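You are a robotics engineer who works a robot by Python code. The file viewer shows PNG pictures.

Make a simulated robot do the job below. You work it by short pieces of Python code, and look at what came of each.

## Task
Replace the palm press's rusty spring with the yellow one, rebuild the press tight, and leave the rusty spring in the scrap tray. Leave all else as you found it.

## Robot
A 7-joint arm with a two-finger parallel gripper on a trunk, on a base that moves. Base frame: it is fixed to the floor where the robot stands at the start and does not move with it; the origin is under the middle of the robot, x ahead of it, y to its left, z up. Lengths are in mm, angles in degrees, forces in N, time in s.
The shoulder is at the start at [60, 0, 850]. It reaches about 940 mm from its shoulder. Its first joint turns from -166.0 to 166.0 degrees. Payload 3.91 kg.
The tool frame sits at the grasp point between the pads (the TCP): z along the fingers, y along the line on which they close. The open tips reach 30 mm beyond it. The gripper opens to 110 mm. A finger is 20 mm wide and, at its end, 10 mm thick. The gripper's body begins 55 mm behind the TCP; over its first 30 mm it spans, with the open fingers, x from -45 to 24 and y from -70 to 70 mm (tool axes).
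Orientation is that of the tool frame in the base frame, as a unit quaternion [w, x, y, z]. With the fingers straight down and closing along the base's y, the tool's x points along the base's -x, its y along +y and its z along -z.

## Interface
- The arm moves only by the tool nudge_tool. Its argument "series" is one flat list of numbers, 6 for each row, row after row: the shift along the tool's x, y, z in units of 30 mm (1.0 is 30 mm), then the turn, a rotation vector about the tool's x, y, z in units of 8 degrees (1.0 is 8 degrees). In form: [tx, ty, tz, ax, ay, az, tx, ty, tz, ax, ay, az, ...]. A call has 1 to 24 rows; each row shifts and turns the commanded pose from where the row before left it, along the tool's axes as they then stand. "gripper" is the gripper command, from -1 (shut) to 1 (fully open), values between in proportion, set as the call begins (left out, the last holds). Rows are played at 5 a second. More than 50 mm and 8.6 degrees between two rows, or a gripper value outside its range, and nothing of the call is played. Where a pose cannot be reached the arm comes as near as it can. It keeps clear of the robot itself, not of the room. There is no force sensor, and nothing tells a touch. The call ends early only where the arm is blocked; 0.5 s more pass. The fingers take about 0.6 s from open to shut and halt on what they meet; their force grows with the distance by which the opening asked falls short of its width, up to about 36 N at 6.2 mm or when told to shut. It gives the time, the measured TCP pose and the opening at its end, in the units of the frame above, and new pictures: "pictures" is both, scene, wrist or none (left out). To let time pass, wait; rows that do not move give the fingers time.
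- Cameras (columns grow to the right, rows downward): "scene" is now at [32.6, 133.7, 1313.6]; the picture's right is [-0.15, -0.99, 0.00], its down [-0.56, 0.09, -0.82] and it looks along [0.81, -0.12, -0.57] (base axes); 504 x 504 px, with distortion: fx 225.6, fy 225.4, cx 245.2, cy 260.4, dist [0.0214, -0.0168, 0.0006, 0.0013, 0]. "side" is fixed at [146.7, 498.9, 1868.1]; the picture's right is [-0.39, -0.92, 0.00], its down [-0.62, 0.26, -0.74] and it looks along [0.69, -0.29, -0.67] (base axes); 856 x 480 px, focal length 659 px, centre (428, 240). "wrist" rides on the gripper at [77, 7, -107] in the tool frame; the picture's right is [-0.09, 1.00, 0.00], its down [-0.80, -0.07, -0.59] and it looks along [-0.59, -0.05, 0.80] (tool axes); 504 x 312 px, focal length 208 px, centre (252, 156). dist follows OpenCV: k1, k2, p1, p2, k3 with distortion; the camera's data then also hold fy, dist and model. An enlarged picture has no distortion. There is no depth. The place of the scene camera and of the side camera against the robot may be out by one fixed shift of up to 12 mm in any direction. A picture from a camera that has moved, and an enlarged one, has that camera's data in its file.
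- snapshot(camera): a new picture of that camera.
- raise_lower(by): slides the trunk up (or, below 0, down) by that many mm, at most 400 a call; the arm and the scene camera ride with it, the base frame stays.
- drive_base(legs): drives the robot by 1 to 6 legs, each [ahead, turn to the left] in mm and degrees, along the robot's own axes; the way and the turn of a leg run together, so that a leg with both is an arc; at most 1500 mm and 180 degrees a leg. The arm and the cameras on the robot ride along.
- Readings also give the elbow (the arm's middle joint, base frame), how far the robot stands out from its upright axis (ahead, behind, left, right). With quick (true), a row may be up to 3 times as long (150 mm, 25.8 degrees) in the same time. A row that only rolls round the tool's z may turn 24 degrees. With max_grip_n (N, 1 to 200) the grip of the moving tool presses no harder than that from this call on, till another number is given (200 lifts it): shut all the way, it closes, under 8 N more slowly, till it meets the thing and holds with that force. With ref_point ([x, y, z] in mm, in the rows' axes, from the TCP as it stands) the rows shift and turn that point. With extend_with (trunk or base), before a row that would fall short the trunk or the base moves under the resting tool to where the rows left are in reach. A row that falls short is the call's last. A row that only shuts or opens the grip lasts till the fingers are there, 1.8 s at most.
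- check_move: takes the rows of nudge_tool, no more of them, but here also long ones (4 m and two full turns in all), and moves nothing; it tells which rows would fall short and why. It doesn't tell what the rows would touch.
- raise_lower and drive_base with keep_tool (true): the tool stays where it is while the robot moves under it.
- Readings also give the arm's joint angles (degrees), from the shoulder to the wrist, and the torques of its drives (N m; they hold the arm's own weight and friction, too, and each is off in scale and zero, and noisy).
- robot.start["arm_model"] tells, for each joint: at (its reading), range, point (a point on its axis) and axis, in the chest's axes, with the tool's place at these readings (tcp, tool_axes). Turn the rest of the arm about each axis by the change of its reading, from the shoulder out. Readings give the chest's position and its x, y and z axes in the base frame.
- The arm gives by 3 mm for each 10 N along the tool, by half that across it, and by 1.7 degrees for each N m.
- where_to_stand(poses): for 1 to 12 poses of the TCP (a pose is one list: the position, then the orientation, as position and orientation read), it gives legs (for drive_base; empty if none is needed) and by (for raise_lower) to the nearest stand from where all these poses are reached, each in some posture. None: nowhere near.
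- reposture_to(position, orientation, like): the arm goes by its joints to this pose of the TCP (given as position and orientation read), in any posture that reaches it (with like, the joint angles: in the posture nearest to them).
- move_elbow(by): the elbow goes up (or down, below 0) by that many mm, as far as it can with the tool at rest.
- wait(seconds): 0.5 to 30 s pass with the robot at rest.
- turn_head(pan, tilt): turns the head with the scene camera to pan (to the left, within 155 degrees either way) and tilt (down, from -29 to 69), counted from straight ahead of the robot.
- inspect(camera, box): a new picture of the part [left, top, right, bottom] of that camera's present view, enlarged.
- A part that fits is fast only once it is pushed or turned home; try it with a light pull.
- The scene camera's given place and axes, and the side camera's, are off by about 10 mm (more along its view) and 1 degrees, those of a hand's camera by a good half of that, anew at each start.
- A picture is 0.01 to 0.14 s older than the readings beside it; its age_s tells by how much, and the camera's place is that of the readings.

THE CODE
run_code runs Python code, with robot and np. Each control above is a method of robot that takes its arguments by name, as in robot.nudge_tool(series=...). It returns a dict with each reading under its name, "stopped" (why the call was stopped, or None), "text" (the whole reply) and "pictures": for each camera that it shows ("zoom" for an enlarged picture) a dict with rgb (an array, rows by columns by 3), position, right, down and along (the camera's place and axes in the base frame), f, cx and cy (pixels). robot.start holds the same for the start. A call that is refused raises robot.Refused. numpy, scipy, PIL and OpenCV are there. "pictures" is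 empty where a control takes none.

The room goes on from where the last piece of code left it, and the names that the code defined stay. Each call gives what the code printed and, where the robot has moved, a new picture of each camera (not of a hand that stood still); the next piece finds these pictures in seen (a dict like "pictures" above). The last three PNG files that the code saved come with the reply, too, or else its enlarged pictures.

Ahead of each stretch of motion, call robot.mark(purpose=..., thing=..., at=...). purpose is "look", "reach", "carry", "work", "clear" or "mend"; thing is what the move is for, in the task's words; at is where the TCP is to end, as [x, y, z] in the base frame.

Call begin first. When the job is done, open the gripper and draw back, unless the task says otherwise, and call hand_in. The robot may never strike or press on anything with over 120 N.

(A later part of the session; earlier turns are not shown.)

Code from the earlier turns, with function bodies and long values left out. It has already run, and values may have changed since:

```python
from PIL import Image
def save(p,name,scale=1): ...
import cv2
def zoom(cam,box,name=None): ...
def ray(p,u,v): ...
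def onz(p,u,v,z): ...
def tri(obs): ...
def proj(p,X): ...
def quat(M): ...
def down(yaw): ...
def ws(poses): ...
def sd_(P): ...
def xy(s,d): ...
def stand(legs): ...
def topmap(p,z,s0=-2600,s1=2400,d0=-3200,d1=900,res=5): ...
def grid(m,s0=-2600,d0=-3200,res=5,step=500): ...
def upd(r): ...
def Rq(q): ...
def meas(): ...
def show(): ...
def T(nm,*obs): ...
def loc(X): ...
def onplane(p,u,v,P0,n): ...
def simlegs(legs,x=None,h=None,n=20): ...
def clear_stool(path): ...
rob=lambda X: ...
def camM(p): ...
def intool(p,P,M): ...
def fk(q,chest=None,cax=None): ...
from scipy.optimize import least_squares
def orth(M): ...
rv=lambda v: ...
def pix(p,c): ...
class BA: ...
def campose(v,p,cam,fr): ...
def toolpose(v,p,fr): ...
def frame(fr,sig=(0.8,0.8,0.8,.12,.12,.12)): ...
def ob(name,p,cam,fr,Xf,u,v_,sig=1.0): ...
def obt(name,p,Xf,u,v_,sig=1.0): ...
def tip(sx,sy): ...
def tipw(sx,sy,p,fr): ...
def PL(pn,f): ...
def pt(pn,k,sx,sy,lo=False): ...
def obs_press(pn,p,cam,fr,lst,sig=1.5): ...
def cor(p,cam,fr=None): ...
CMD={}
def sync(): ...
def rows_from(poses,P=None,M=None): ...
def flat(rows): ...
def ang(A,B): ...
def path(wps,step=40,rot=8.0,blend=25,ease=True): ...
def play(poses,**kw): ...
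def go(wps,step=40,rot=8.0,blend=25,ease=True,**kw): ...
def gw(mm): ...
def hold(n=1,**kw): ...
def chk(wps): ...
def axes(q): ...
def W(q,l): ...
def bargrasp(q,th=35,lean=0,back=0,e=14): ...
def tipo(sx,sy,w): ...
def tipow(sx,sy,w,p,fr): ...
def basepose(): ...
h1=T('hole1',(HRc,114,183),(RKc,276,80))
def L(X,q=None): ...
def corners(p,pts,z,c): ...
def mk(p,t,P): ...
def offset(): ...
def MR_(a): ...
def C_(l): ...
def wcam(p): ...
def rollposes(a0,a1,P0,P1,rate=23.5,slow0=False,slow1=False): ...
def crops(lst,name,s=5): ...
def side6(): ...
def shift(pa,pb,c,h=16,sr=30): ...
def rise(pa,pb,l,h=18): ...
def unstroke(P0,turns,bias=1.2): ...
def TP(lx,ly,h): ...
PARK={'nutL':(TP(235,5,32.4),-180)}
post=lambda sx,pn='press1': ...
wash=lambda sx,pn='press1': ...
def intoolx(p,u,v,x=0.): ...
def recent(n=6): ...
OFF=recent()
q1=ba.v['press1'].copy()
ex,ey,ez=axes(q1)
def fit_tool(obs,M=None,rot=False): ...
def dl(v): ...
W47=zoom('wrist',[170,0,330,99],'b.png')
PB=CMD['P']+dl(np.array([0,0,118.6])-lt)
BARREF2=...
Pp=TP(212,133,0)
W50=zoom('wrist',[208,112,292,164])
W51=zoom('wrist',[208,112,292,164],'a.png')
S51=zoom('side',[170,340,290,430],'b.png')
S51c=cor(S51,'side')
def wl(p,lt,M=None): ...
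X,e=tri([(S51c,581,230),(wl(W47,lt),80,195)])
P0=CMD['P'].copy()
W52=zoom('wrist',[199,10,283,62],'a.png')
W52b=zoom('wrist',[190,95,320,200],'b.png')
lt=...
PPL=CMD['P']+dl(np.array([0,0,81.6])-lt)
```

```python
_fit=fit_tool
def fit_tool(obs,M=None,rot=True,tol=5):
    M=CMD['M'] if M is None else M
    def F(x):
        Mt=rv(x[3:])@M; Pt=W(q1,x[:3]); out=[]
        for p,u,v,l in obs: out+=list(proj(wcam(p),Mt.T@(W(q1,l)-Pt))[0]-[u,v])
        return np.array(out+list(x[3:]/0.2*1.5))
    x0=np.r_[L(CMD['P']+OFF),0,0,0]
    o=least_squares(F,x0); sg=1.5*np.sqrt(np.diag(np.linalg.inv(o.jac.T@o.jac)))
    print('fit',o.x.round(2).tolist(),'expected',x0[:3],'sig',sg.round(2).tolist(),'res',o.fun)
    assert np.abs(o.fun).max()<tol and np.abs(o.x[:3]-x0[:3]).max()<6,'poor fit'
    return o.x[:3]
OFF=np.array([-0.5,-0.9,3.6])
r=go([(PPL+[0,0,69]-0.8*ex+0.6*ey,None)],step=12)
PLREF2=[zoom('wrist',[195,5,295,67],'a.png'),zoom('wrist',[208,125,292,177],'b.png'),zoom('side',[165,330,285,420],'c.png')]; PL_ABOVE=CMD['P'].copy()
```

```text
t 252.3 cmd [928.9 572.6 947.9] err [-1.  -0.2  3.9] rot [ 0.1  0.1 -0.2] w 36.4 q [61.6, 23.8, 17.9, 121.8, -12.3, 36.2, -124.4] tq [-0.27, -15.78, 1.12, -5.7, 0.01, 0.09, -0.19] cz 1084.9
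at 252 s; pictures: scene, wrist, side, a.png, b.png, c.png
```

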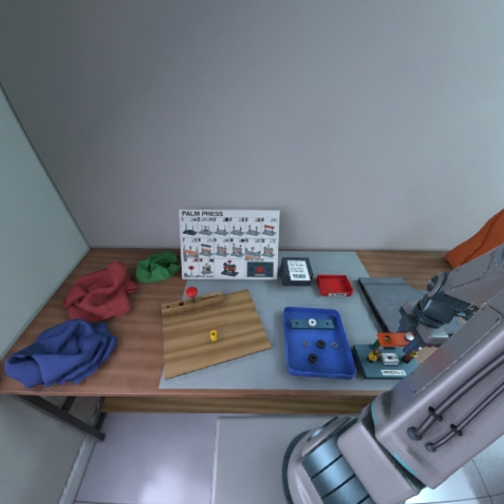

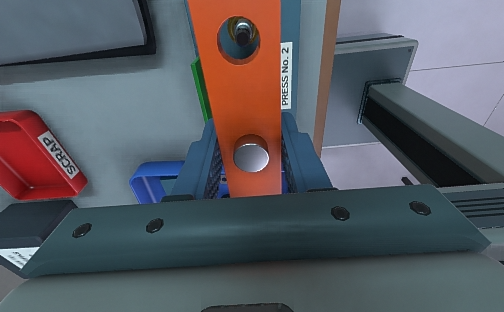

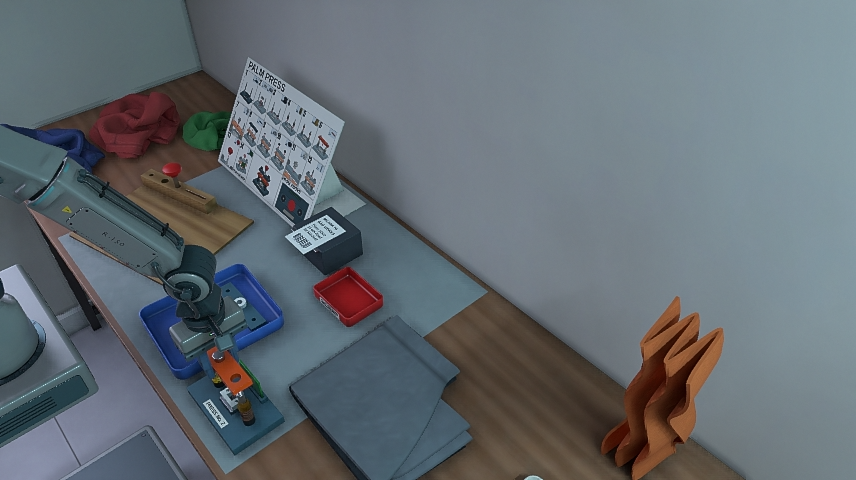

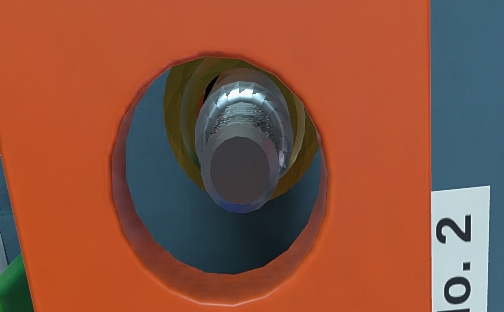

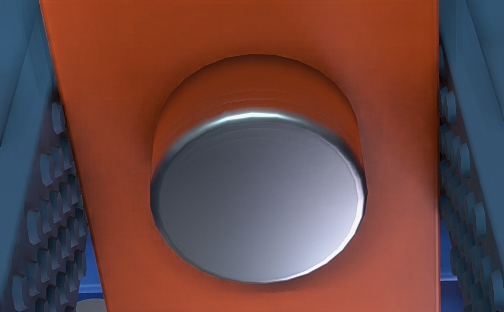

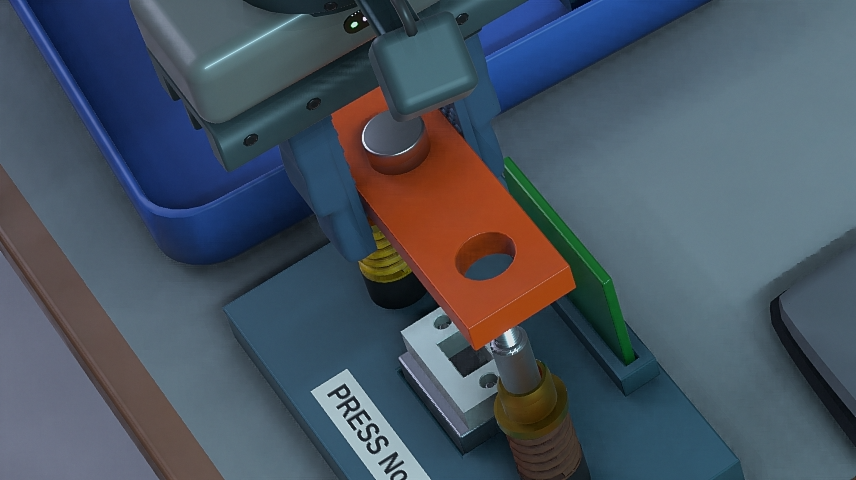

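```python
pz_=intoolx(PLREF2[1],258,198,0.3); print('punch top in tool',pz_,'hole',onz(wcam(PLREF2[0]),219,180,pz_[2]+9.4))
Sc=cor(PLREF2[2],'side')
for z in (831,834,837): print([L(onz(Sc,u,v,z)) for u,v in [(60,79),(110,157),(160,213),(200,205),(285,168),(560,35)]])
```

```text
punch top in tool [ 0.3  0.1 -5.5] hole [57.5 -0.2  3.9]
[array([214.1, -52.2,  12.3]), array([167.4, -54.3,  12.3]), array([131.7, -51.9,  12.3]), array([125.4, -39.4,  12.3]), array([120.1,  -8.6,  12.3]), array([108. ,  98.7,  12.3])]
[array([211.2, -52.7,  15.3]), array([164.7, -54.7,  15.3]), array([129.1, -52.3,  15.3]), array([122.8, -39.9,  15.3]), array([117.5,  -9.1,  15.3]), array([105.5,  97.8,  15.3])]
[array([208.4, -53.1,  18.3]), array([162. , -55.1,  18.3]), array([126.5, -52.7,  18.3]), array([120.2, -40.3,  18.3]), array([114.9,  -9.7,  18.3]), array([102.9,  96.9,  18.3])]
at 252 s; pictures: none, as the robot has not moved
```

```python
w=wcam(PLREF2[0]); wb=wcam(BARREF2[0])
for z in (-2,0,2,4): print(z,onz(w,430,178,z)[1]-onz(w,18,178,z)[1],0.5*(onz(w,219,51,z)+onz(w,228,306,z)),intoolx(PLREF2[1],258,198,0)[2])
for z in (19,20,21): print('bar',z,onz(wb,462,180,z)[1]-onz(wb,31,180,z)[1],0.5*(onz(wb,245,118,z)+onz(wb,248,250,z)))
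```

```text
-2 33.56759752411554 [57.6  0.4 -2. ] -5.140427492937718
0 34.258354297939455 [57.4  0.3  0. ] -5.140427492937718
2 34.94911107176337 [57.1  0.2  2. ] -5.140427492937718
4 35.63986784558729 [56.9  0.2  4. ] -5.140427492937718
bar 19 35.78406912832409 [55.5 -0.2 19. ]
bar 20 36.08683442657383 [55.4 -0.2 20. ]
bar 21 36.389599724823555 [55.2 -0.3 21. ]
at 252 s; pictures: none, as the robot has not moved
```

```python
cl=np.array([119,-56])+53*np.array([0.672,0.742]); Pp=C_([cl[0],cl[1],0]); Pp[2]=846.8; AP=-222.2
mk('carry','orange plate',Pp)
P0=CMD['P'].copy()
r=go([(P0+[0,0,32],None),(np.r_[Pp[:2],P0[2]+28],MR_(AP)),(Pp+[0,0,12],MR_(AP))],step=36,rot=8,blend=16)
W54=robot.snapshot(camera='wrist')['pictures']['wrist']; S54=zoom('side',[135,310,255,400],'c.png'); save(W54,'a.png',2)
```

```text
t 254.9 cmd [1067.6  640.5  858.8] err [ 0.1 -1.7  1.9] rot [ 0.  -0.3 -0. ] w 36.4 q [41.9, 28.2, 14.2, 142.3, -32.3, 12.2, -129.1] tq [-0.58, -15.27, 0.56, -2.22, -0.07, 0.08, -0.14] cz 1085.0
at 255 s; pictures: scene, wrist, side, c.png, a.png
```

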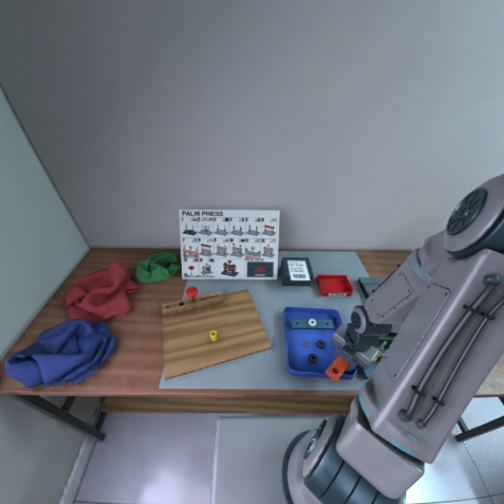

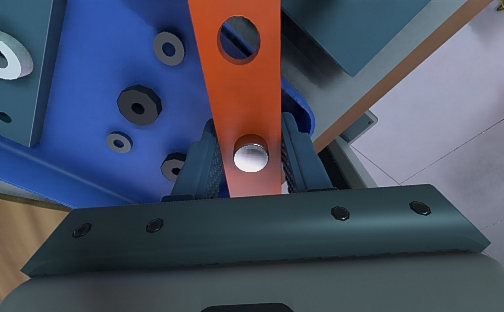

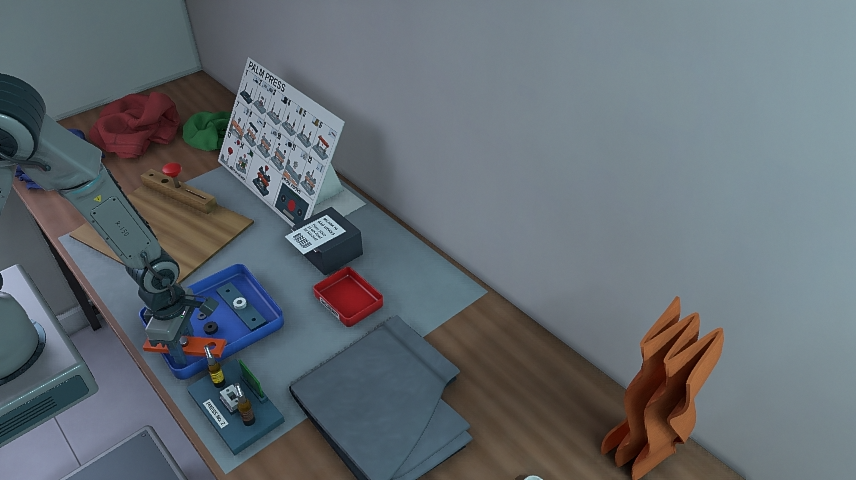

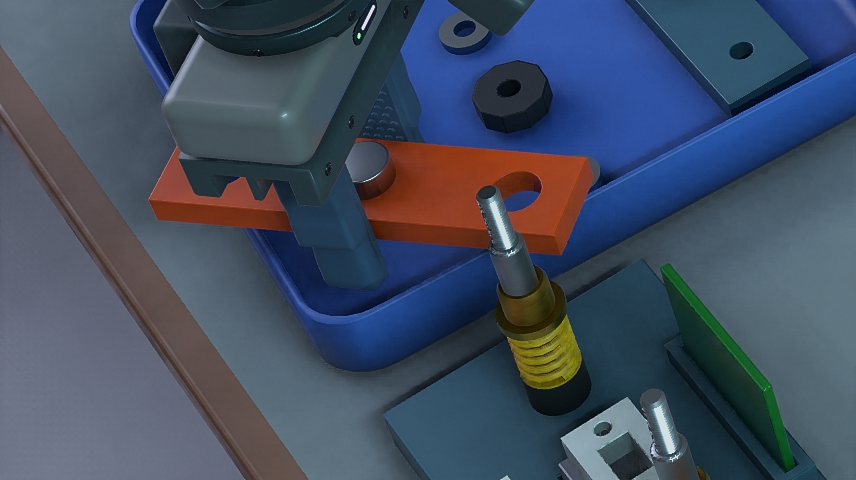

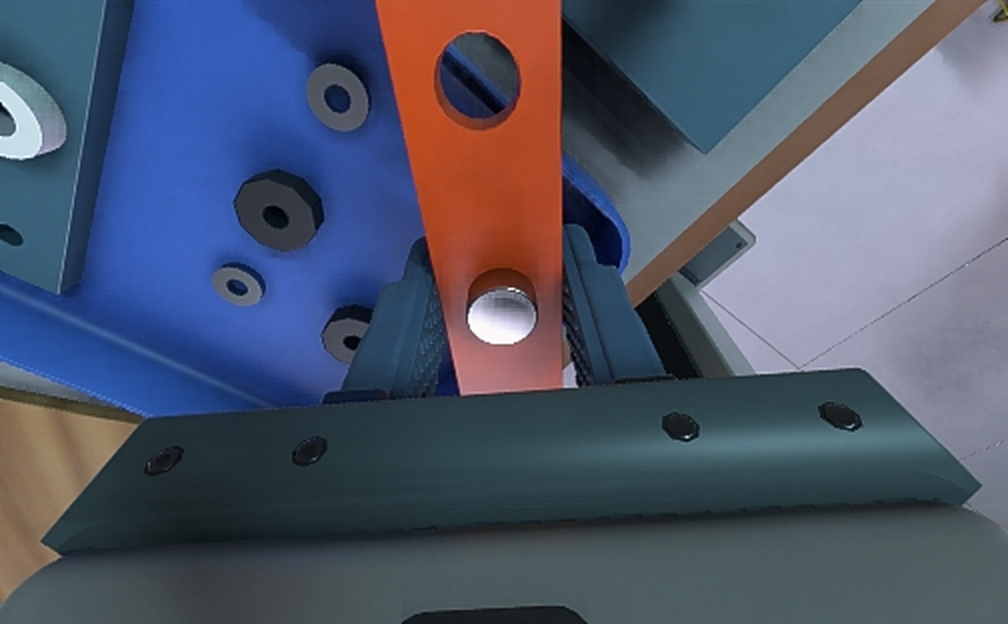

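```python
r=go([(Pp+[0,0,0.5],None)],step=4)
W55=robot.snapshot(camera='wrist')['pictures']['wrist']; S55=zoom('side',[135,310,255,400],'c.png'); W55a=zoom('wrist',[195,5,295,67],'a.png')
print('plate moved in side picture',shift(S54,S55,(570,215),22), 'per mm',proj(cor(S54,'side'),CMD['P']+[0,0,-1])-proj(cor(S54,'side'),CMD['P']))
```

```text
t 255.9 cmd [1067.6  640.5  847.3] err [ 0.6 -0.4  4. ] rot [ 0.1 -0.1 -0.2] w 36.4 q [39.4, 29.9, 11.4, 142.3, -33.6, 10.0, -127.7] tq [-0.55, -14.73, 0.49, -2.0, -0.13, 0.01, -0.08] cz 1084.9
plate moved in side picture (array([ 3.4, 19.5], dtype=float32), 0.9817772507667542) per mm [[0.7 1.7]]
at 256 s; pictures: scene, wrist, side, c.png, a.png
```

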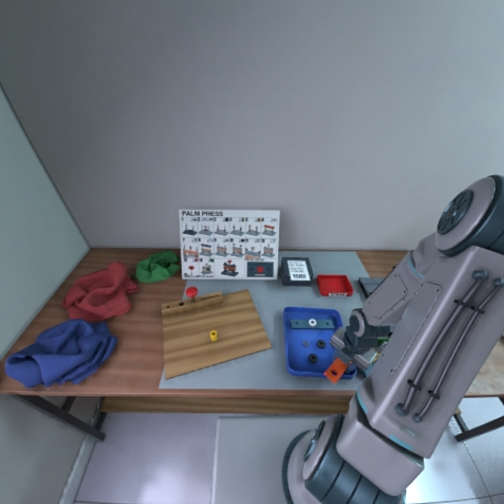

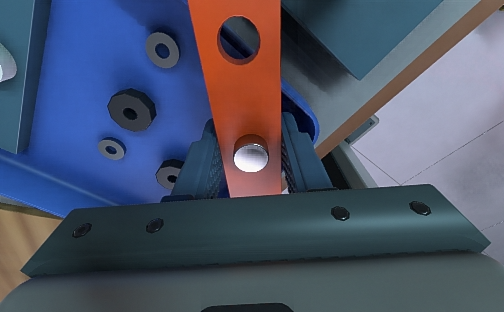

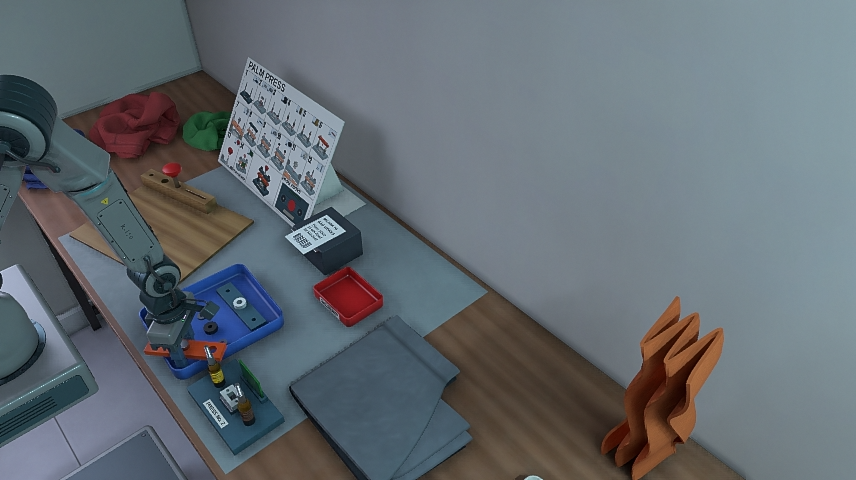

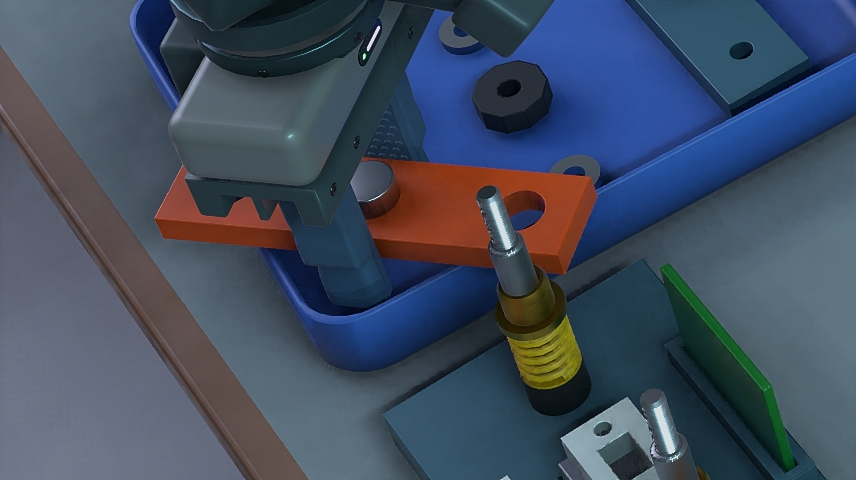

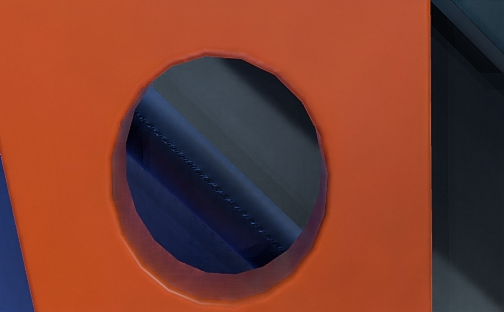

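```python
r=go([(Pp+[0,0,-1.5],None)],step=2)
S56=zoom('side',[135,310,255,400]); print('plate moved',shift(S55,S56,(573,235),22),shift(S55,S56,(175,215),22),'hand',shift(S55,S56,(335,190),16))
```

```text
t 256.4 cmd [1067.6  640.5  845.3] err [-0.3 -1.8  5.3] rot [ 0.1 -0.1  0.1] w 36.4 q [39.0, 30.2, 11.0, 142.2, -33.8, 9.7, -127.5] tq [-0.51, -15.32, 0.51, -2.13, -0.15, 0.0, -0.13] cz 1084.9
plate moved (array([2.2, 1.4], dtype=float32), 0.9918639063835144) (array([1.8, 3.5], dtype=float32), 0.9880719780921936) hand (array([1.9, 3.6], dtype=float32), 0.9749829173088074)
at 256 s; pictures: scene, wrist, side, 374_zoom.png
```

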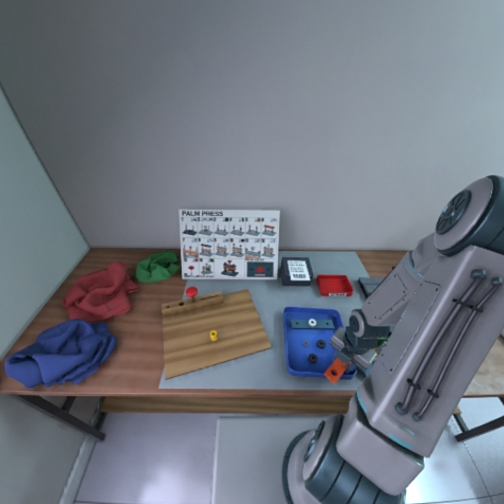

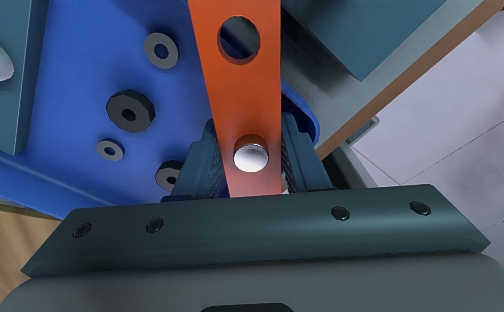

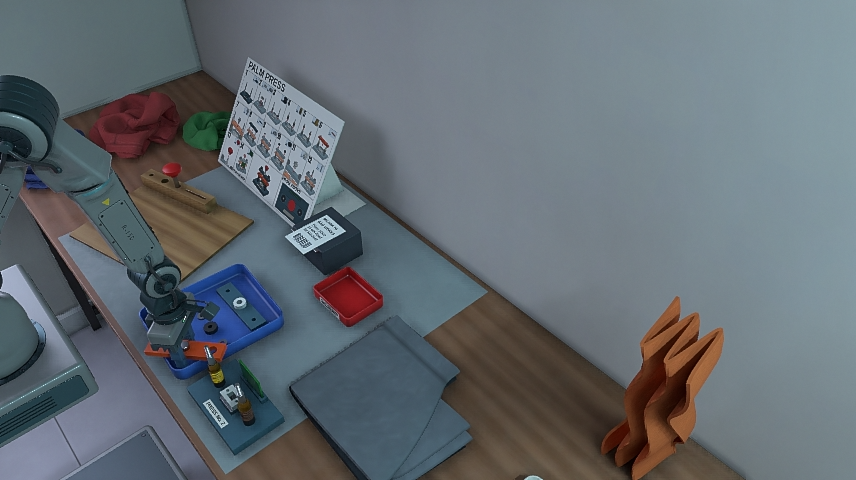

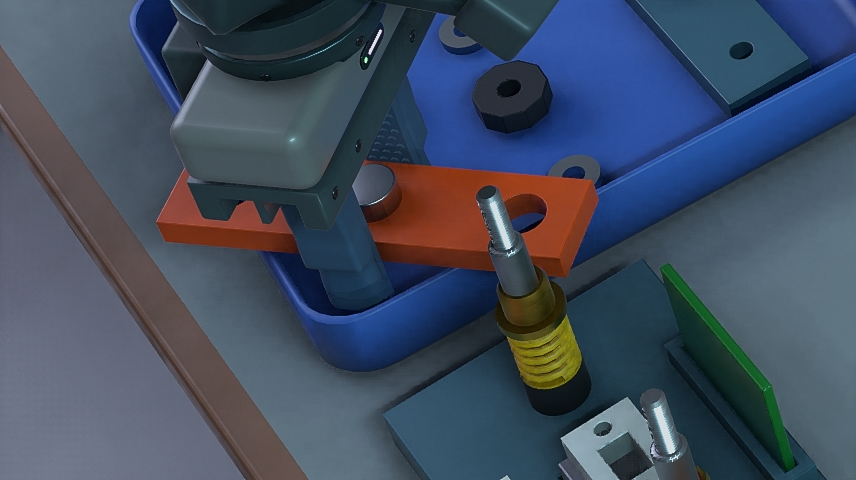

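```python
W56a=zoom('wrist',[195,5,295,67],'a.png'); S56b=zoom('side',[185,325,245,375],'b.png')
S56c=cor(S56,'side'); 
def plane2(p,a,b):
    o,d1=ray(p,*a); _,d2=ray(p,*b); n=np.cross(d1,d2); return o,n/np.linalg.norm(n)
lt=L(CMD['P']+np.array([0,-1,4.0])); Wc=wl(W55a,lt+[0,0,2])
o,n=plane2(S56c,(460,268),(790,90))
for uv in ((137,108),(290,250)): print('rim',L(onplane(Wc,*uv,o,n)))
Wc=wl(W56a,lt)
o,n=plane2(S56c,(395,253),(560,262)); print('plate top edge',[L(onplane(Wc,*uv,o,n)) for uv in ((431,20),(431,300))])
o,n=plane2(S56c,(395,263),(563,277)); 
```

```text
rim [113.9  31.3  16.5]
rim [114.9  12.5  16.4]
plate top edge [array([92.9, 15.2, 26.6]), array([108.9,   0.7,  25.4])]
at 256 s; pictures: a.png, b.png
```

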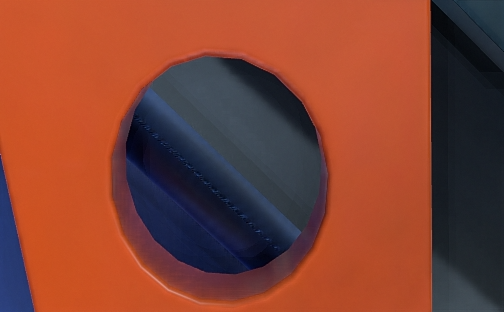

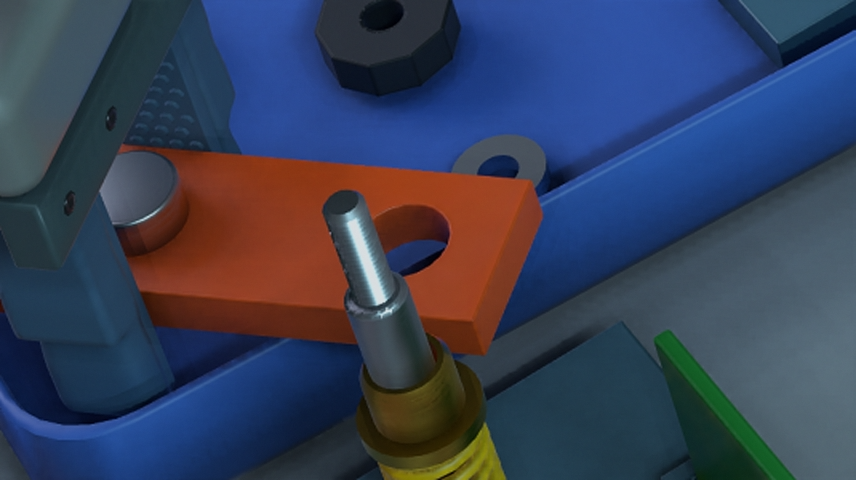

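```python
r=go([(Pp+[0,0,-2.7],None)],step=2)
PARK['plate']=(CMD['P'].copy(),AP)
W57=zoom('wrist',[208,125,292,177]); S57=zoom('side',[135,310,255,400]); print('plate moved',shift(S56,S57,(175,220),22))
mk('clear','orange plate',Pp+[0,0,60])
r=hold(1,gripper=gw(44))
PLPARK=[zoom('wrist',[195,5,295,67]),zoom('wrist',[208,125,292,177],'a.png')]; print('on release',shift(W57,PLPARK[1],(258,180),100,40))
S58=zoom('side',[135,310,255,400],'b.png'); S58p=zoom('side',[195,365,295,440],'c.png')
```

```text
t 256.8 cmd [1067.6  640.5  844.1] err [-1.7 -1.   4.1] rot [ 0.1 -0.1  0.1] w 36.4 q [38.7, 30.5, 10.6, 142.2, -34.0, 9.3, -127.3] tq [-0.47, -14.99, 0.25, -2.32, -0.15, -0.03, -0.13] cz 1084.9
plate moved (array([1.2, 2.6], dtype=float32), 0.9886884689331055)
t 257.4 cmd [1067.6  640.5  844.1] err [-1.7 -1.   4.1] rot [ 0.1 -0.1  0.1] w 44.0 q [38.6, 30.5, 10.6, 142.2, -34.0, 9.3, -127.3] tq [-0.17, -14.61, 0.68, -1.55, -0.01, 0.03, -0.17] cz 1085.0
on release (array([-2.6, -2.2], dtype=float32), 0.9973838329315186)
at 257 s; pictures: scene, wrist, side, a.png, b.png, c.png
```

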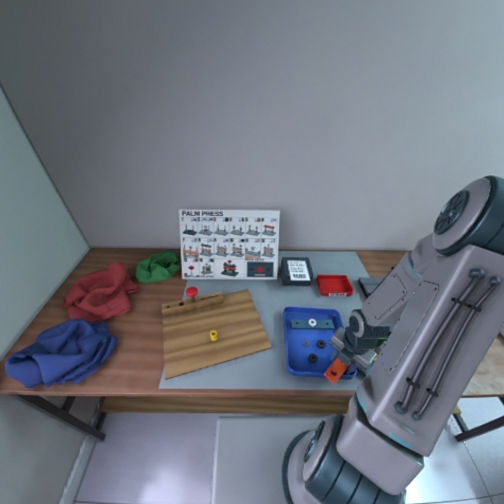

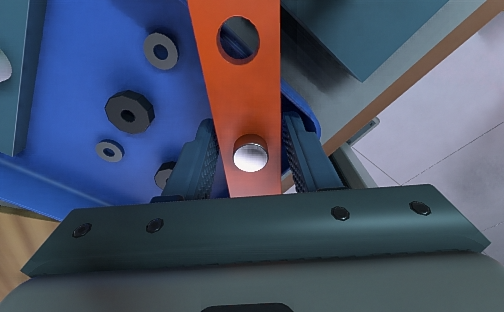

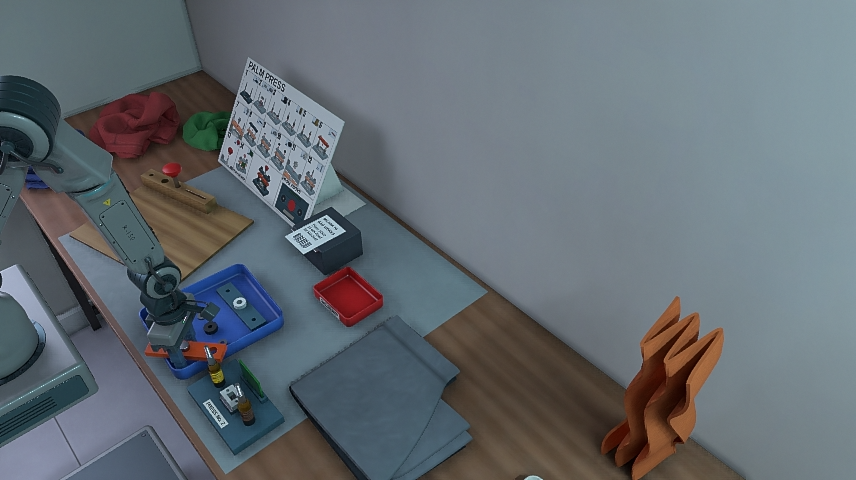

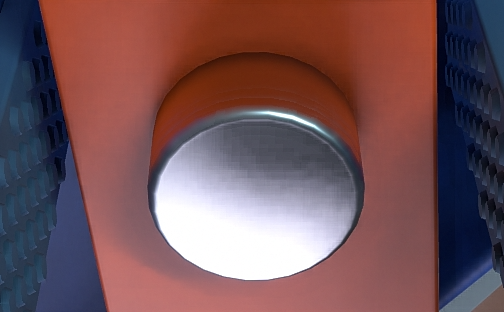

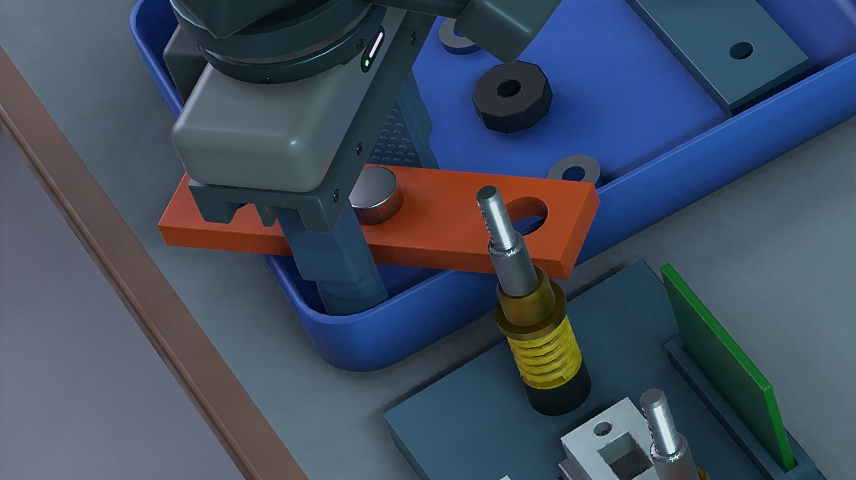

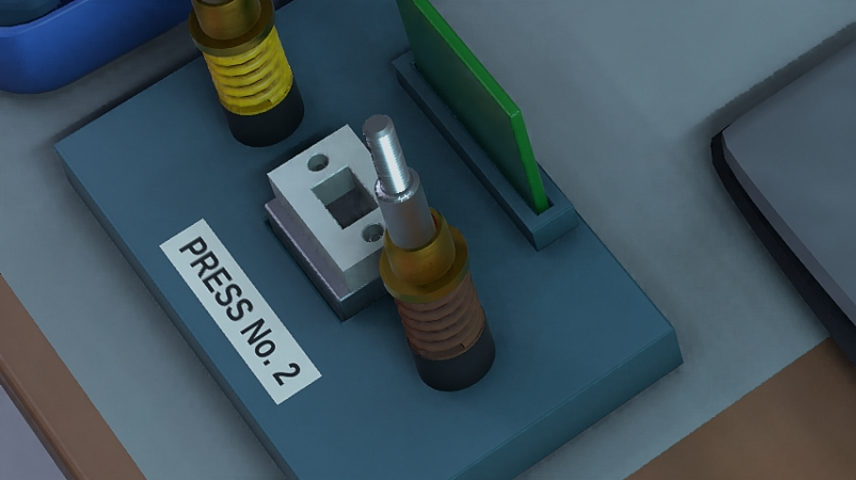

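```python
Sc=cor(S58p,'side')
def circ(p,cx,r,z,n=60): 
    t=np.linspace(0,2*np.pi,n); return proj(p,np.array([W(q1,[cx+r*np.cos(a),r*np.sin(a),z]) for a in t]))
def overlay(p,pc,curves,name,box,s=4,gain=1.5):
    x0,y0,x1,y1=box; a=p['rgb'][y0:y1,x0:x1].astype(float); a=np.clip(255*(a/255*gain)**0.8,0,255).astype(np.uint8)
    a=cv2.resize(a,None,fx=s,fy=s,interpolation=cv2.INTER_CUBIC)
    for cu in curves:
        for u,v in cu: cv2.circle(a,(int(round((u-x0+0.5)*s)),int(round((v-y0+0.5)*s))),1,(0,255,0),-1)
    Image.fromarray(a).save(name)
for nm,(u,v,r_) in dict(spB=(462,389,10),spT=(454,359,10),flB=(436,303,11.2),flT=(432,293,11.2),buT=(420,255,8)).items():
    best=min(((np.min(np.linalg.norm(circ(Sc,-55.1,r_,z,360)[90:270]-[u,v],axis=1)),z) for z in np.arange(-3,70,0.25))); print(nm,best)
overlay(S58p,Sc,[circ(Sc,-55.1,10,0),circ(Sc,-55.1,10,15),circ(Sc,-55.1,11.2,46.5),circ(Sc,-55.1,11.2,50.5),circ(Sc,-55.1,8,62),circ(Sc,-55.1,6,86),circ(Sc,-55.1,3,114.2)],'a.png',(340,100,520,400),3)
```

```text
spB (np.float64(0.284239509531343), np.float64(-0.25))
spT (np.float64(0.2446103762306732), np.float64(14.75))
flB (np.float64(0.3236705278705066), np.float64(44.25))
flT (np.float64(0.3069767230816195), np.float64(49.25))
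buT (np.float64(0.22091813429891263), np.float64(63.25))
at 257 s; pictures: a.png
```

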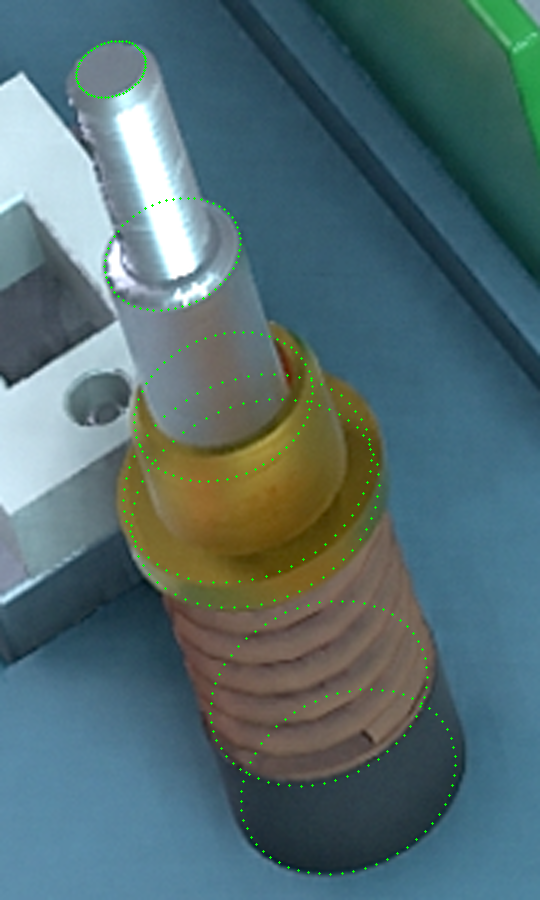

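```python
OFF=np.array([-0.6,-0.9,3.7])
mk('reach','right bush',C_([-55.1,0,81.5]))
P0=CMD['P'].copy(); zt=C_([0,0,162])[2]
r=go([(np.r_[P0[:2],zt],MR_(AP)),(C_([-55.1,0,162]),MR_(-180)),(C_([-55.1,0,104]),MR_(-180))],step=42,blend=20)
W59=zoom('wrist',[200,90,300,200],'a.png'); W59b=zoom('wrist',[170,20,330,119],'b.png'); S59=zoom('side',[195,365,295,440],'c.png')
```

```text
t 260.0 cmd [874.8 556.6 919. ] err [-0.3 -2.2  3.9] rot [0.1 0.1 0.1] w 44.0 q [65.3, 31.7, 17.2, 114.4, -15.6, 36.1, -127.1] tq [0.22, -17.1, 1.1, -5.5, -0.21, -0.01, -0.2] cz 1085.0
at 260 s; pictures: scene, wrist, side, a.png, b.png, c.png
```

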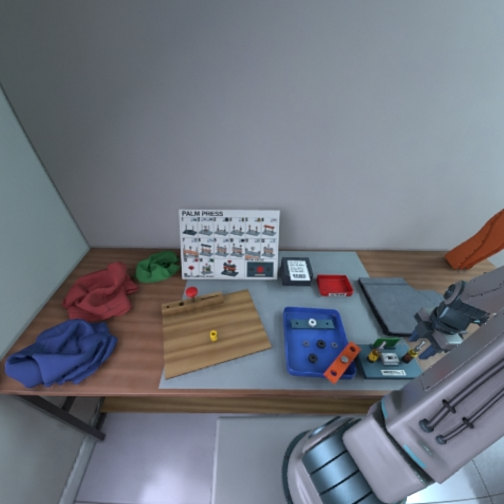

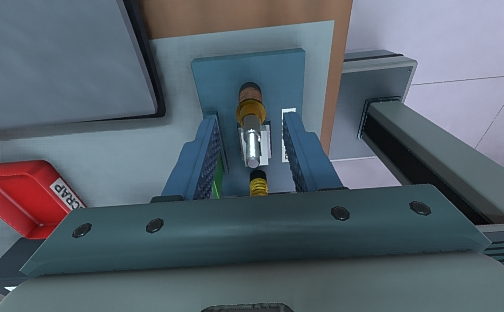

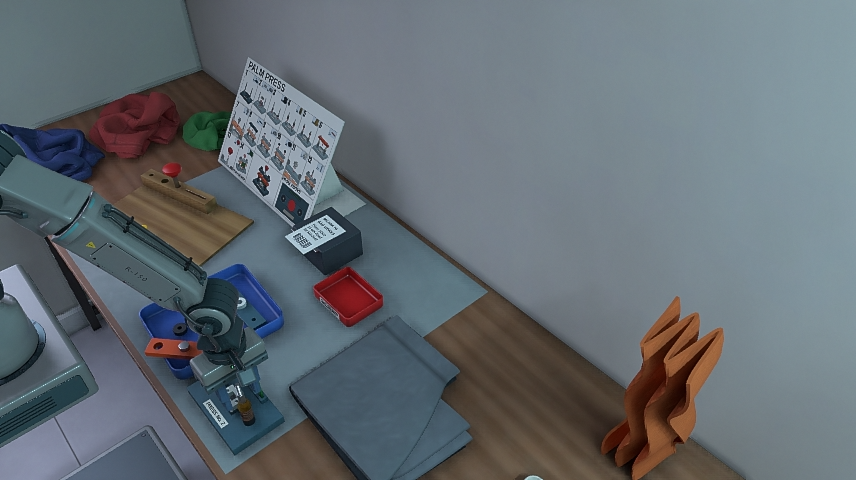

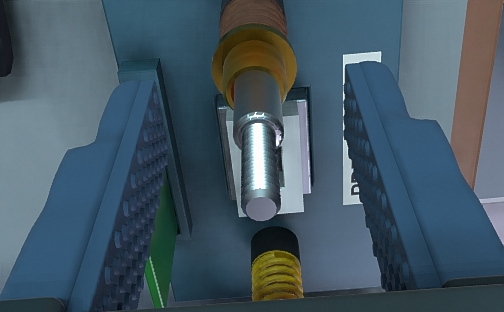

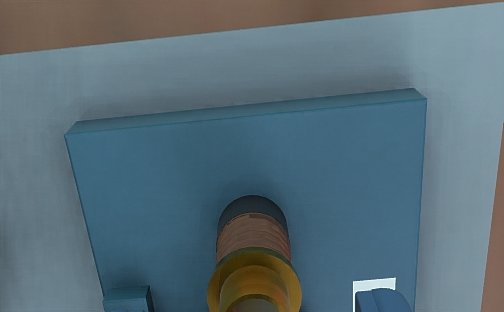

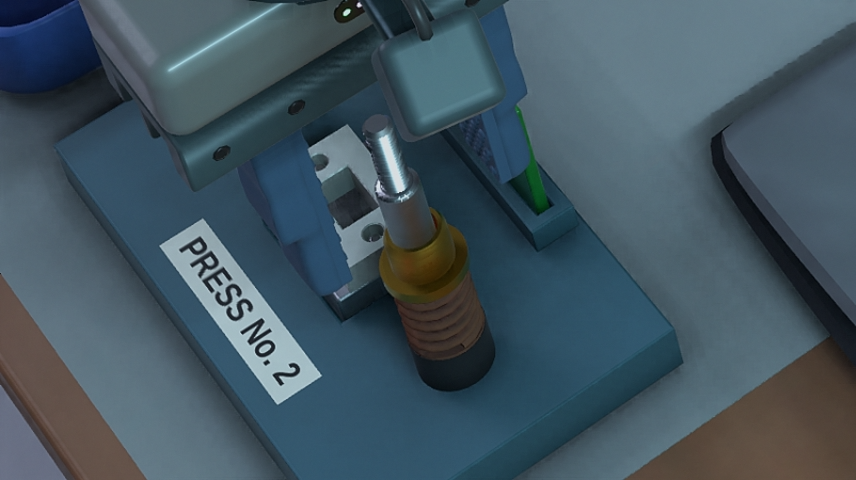

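```python
lt=fit_tool([(W59,262,208.5,[-55.1,0,114.2]),(W59b,64,135,[-88.3,52.1,0]),(W59b,428,99,[-88.3,-52.1,0])])
PBU=CMD['P']+dl(np.array([-55.1,0,81.8])-lt); print(PBU)
r=go([(PBU,None)],step=10,gripper=gw(30))
r=hold(1,gripper=-1)
BUREF=zoom('wrist',[205,95,295,151],'a.png')
mk('carry','right bush',TP(288,60,35))
r=go([(PBU+[0,0,73],None)],step=14)
BUREF2=zoom('wrist',[205,95,295,151],'b.png'); S60=zoom('side',[195,350,295,440],'c.png')
```

```text
fit [-56.26, 1.32, 105.04, 0.03, 0.11, -0.03] expected [-55.1  -0.  104. ] sig [0.49, 0.25, 0.76, 0.14, 0.19, 0.17] res [-0.2  0.9  1.3 -0.9 -1.  -0.4  0.2  0.8 -0.2]
[875.5 558.2 895.8]
t 261.1 cmd [875.5 558.2 895.8] err [ 0.1 -0.3  3.2] rot [0.1 0.1 0.1] w 29.8 q [64.5, 34.1, 16.0, 115.2, -16.9, 32.8, -126.1] tq [0.0, -18.15, 1.28, -4.83, -0.21, -0.03, -0.2] cz 1085.0
t 261.7 cmd [875.5 558.2 895.8] err [-1.2 -1.5  5.4] rot [-0.2  0.2 -0. ] w 15.9 q [64.6, 34.0, 16.1, 115.2, -16.9, 32.8, -126.1] tq [-0.25, -16.34, 0.38, -3.2, -0.13, 0.47, -0.11] cz 1085.0
t 263.5 cmd [875.5 558.2 968.8] err [ 0.3 -0.5  3.6] rot [ 0.1  0.1 -0. ] w 16.0 q [67.6, 25.9, 19.7, 113.6, -12.8, 42.5, -129.6] tq [0.07, -16.66, 1.54, -5.41, -0.03, 0.1, -0.17] cz 1084.9
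at 264 s; pictures: scene, wrist, side, a.png, b.png, c.png
```

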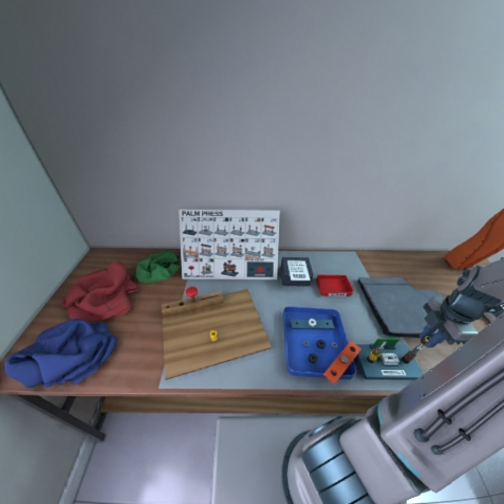

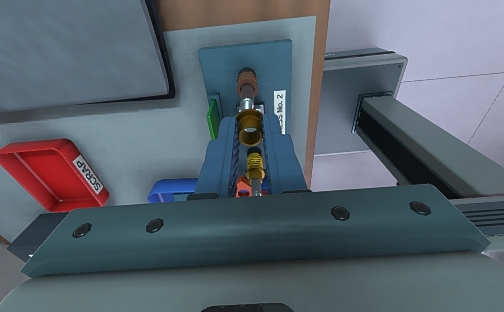

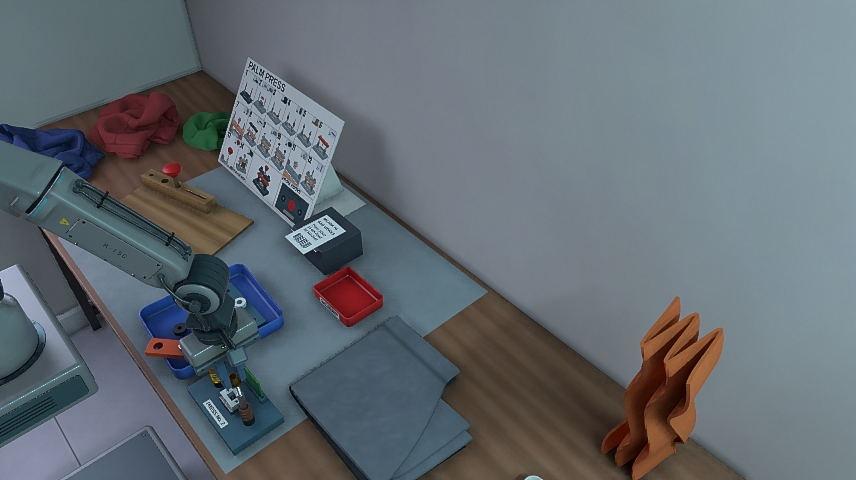

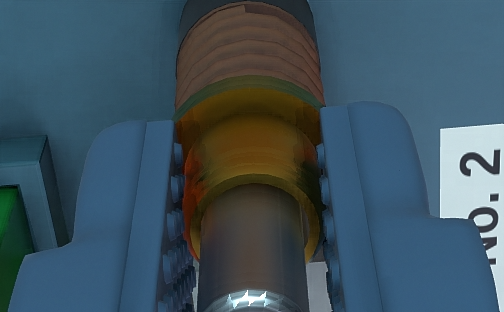

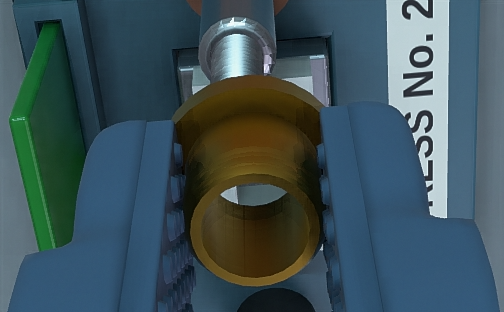

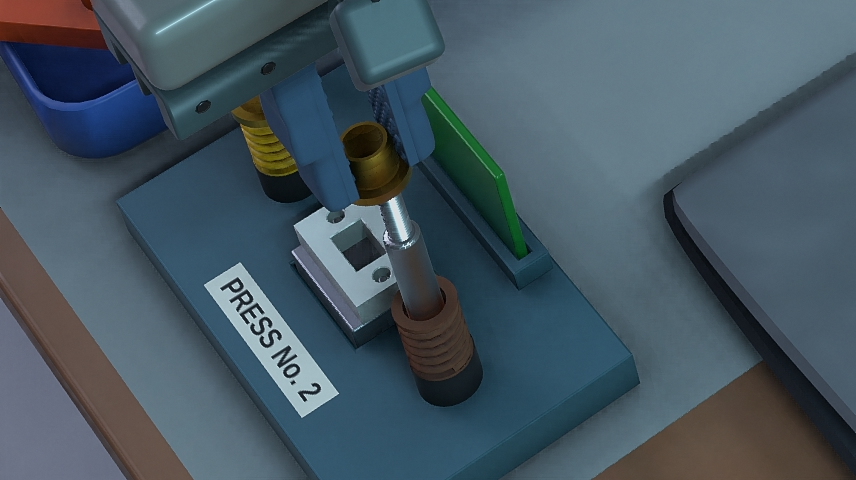

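```python
Pp=C_([40,118,0]); Pp[2]=833.2; mk('carry','right bush',Pp)
P0=CMD['P'].copy()
r=go([(P0+[0,0,8]+10*ey,None),(np.r_[Pp[:2],P0[2]],None),(Pp+[0,0,9],None)],step=40,blend=40)
r=go([(Pp,None)],step=4)
PARK['bush']=(CMD['P'].copy(),-180)
W61=zoom('wrist',[205,95,295,151])
mk('clear','right bush',Pp+[0,0,60])
r=hold(1,gripper=gw(34))
BUPARK=zoom('wrist',[205,95,295,151],'a.png'); print('on release',shift(W61,BUPARK,(255,228),55))
PSP=PBU+[0,0,64-81.8]; mk('reach','rusty spring',PSP)
r=go([(np.r_[Pp[:2],PBU[2]+75],None),(PBU+[0,0,75],None),(PBU+[0,0,8],None)],step=42,blend=22)
W62=zoom('wrist',[200,90,300,200],'b.png'); W62b=zoom('wrist',[170,20,330,119],'c.png')
```

```text
t 265.7 cmd [1003.1  475.9  842.2] err [-2.1 -0.4  4. ] rot [-0.1 -0.1 -0. ] w 16.0 q [45.4, 43.1, 15.0, 109.8, -20.7, 29.6, -105.4] tq [-0.25, -20.94, 1.94, -3.78, 0.01, -0.01, -0.23] cz 1085.0
t 266.7 cmd [1003.1  475.9  833.2] err [-0.7 -1.6  3.9] rot [-0.1 -0.1  0.1] w 16.0 q [44.9, 44.2, 14.6, 109.5, -21.1, 28.7, -104.9] tq [-0.67, -20.75, 1.33, -4.37, -0.1, -0.02, -0.07] cz 1085.0
t 267.3 cmd [1003.1  475.9  833.2] err [-0.6 -1.7  3.8] rot [-0.1 -0.1  0.1] w 34.1 q [44.8, 44.2, 14.6, 109.5, -21.1, 28.7, -104.9] tq [-0.22, -20.43, 1.81, -4.59, -0.03, 0.06, -0.07] cz 1085.0
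on release (array([-2.1, -6.7], dtype=float32), 0.720515787601471)
t 269.7 cmd [875.5 558.2 903.8] err [1.5 1.1 4.3] rot [-0.1 -0.1  0.1] w 34.1 q [64.6, 32.8, 15.9, 115.8, -15.2, 33.3, -127.7] tq [-0.92, -18.88, 0.92, -4.5, -0.17, -0.02, -0.19] cz 1084.6
at 270 s; pictures: scene, wrist, side, a.png, b.png, c.png
```

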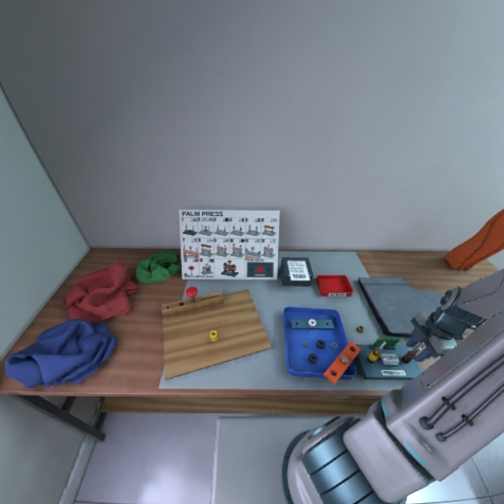

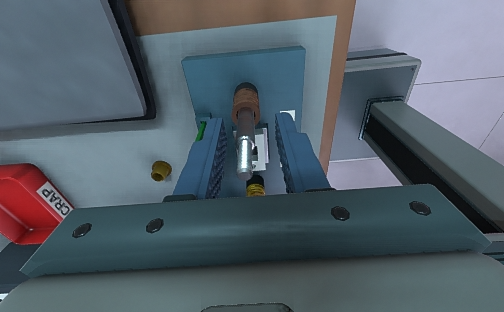

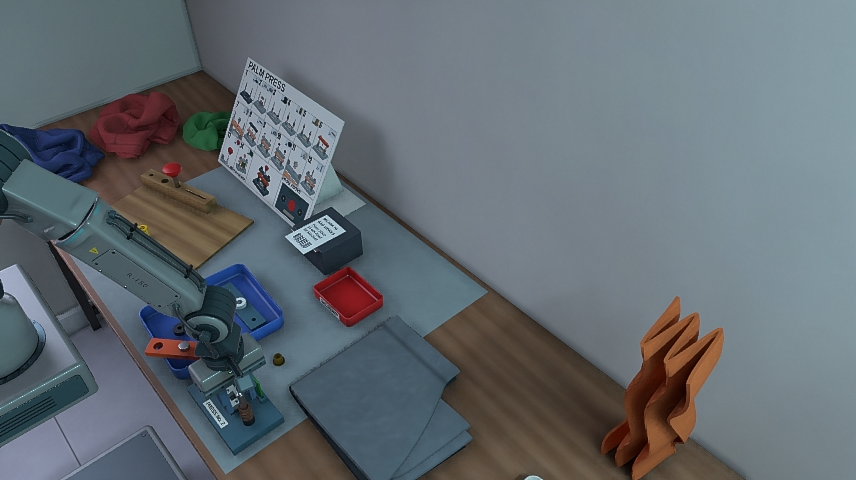

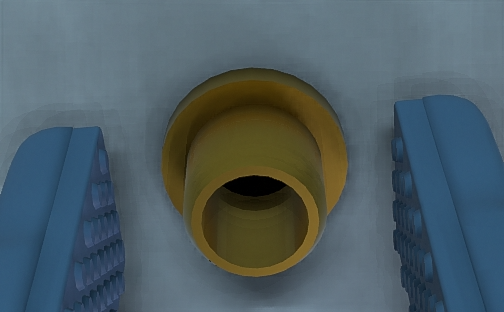

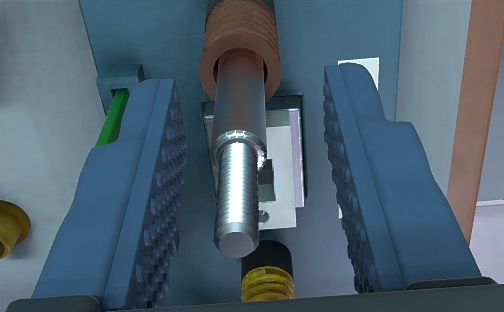

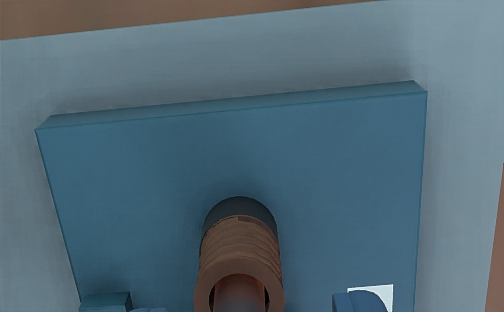

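```python
lt=fit_tool([(W62,237,245,[-55.1,0,114.2]),(W62b,35,130,[-88.3,52.1,0]),(W62b,428,93,[-88.3,-52.1,0])])
PSP=CMD['P']+dl(np.array([-55.1,0,65.0])-lt); print(PSP)
r=go([(PSP,None)],step=10,gripper=gw(32))
W63=zoom('wrist',[200,90,300,200],'a.png')
print('post tip expected',proj(wcam(W63),[0,0,65-114.2]))
```

```text
fit [-51.96, -2.73, 90.18, -0.14, 0.02, 0.07] expected [-53.9  -1.3  88.8] sig [0.42, 0.21, 0.64, 0.14, 0.19, 0.16] res [ 0.6  0.5  0.3 -0.1 -1.2 -0.6 -1.1  0.2  0.5]
[873.4 554.6 878.6]
t 270.7 cmd [873.4 554.6 878.6] err [0.1 0.3 3.8] rot [-0.1 -0.1  0.1] w 32.2 q [63.5, 36.4, 14.6, 114.8, -16.5, 30.7, -126.7] tq [-0.48, -18.83, 1.46, -4.64, -0.12, -0.03, -0.16] cz 1084.6
post tip expected [[257.9 382.6]]
at 271 s; pictures: scene, wrist, side, a.png
```

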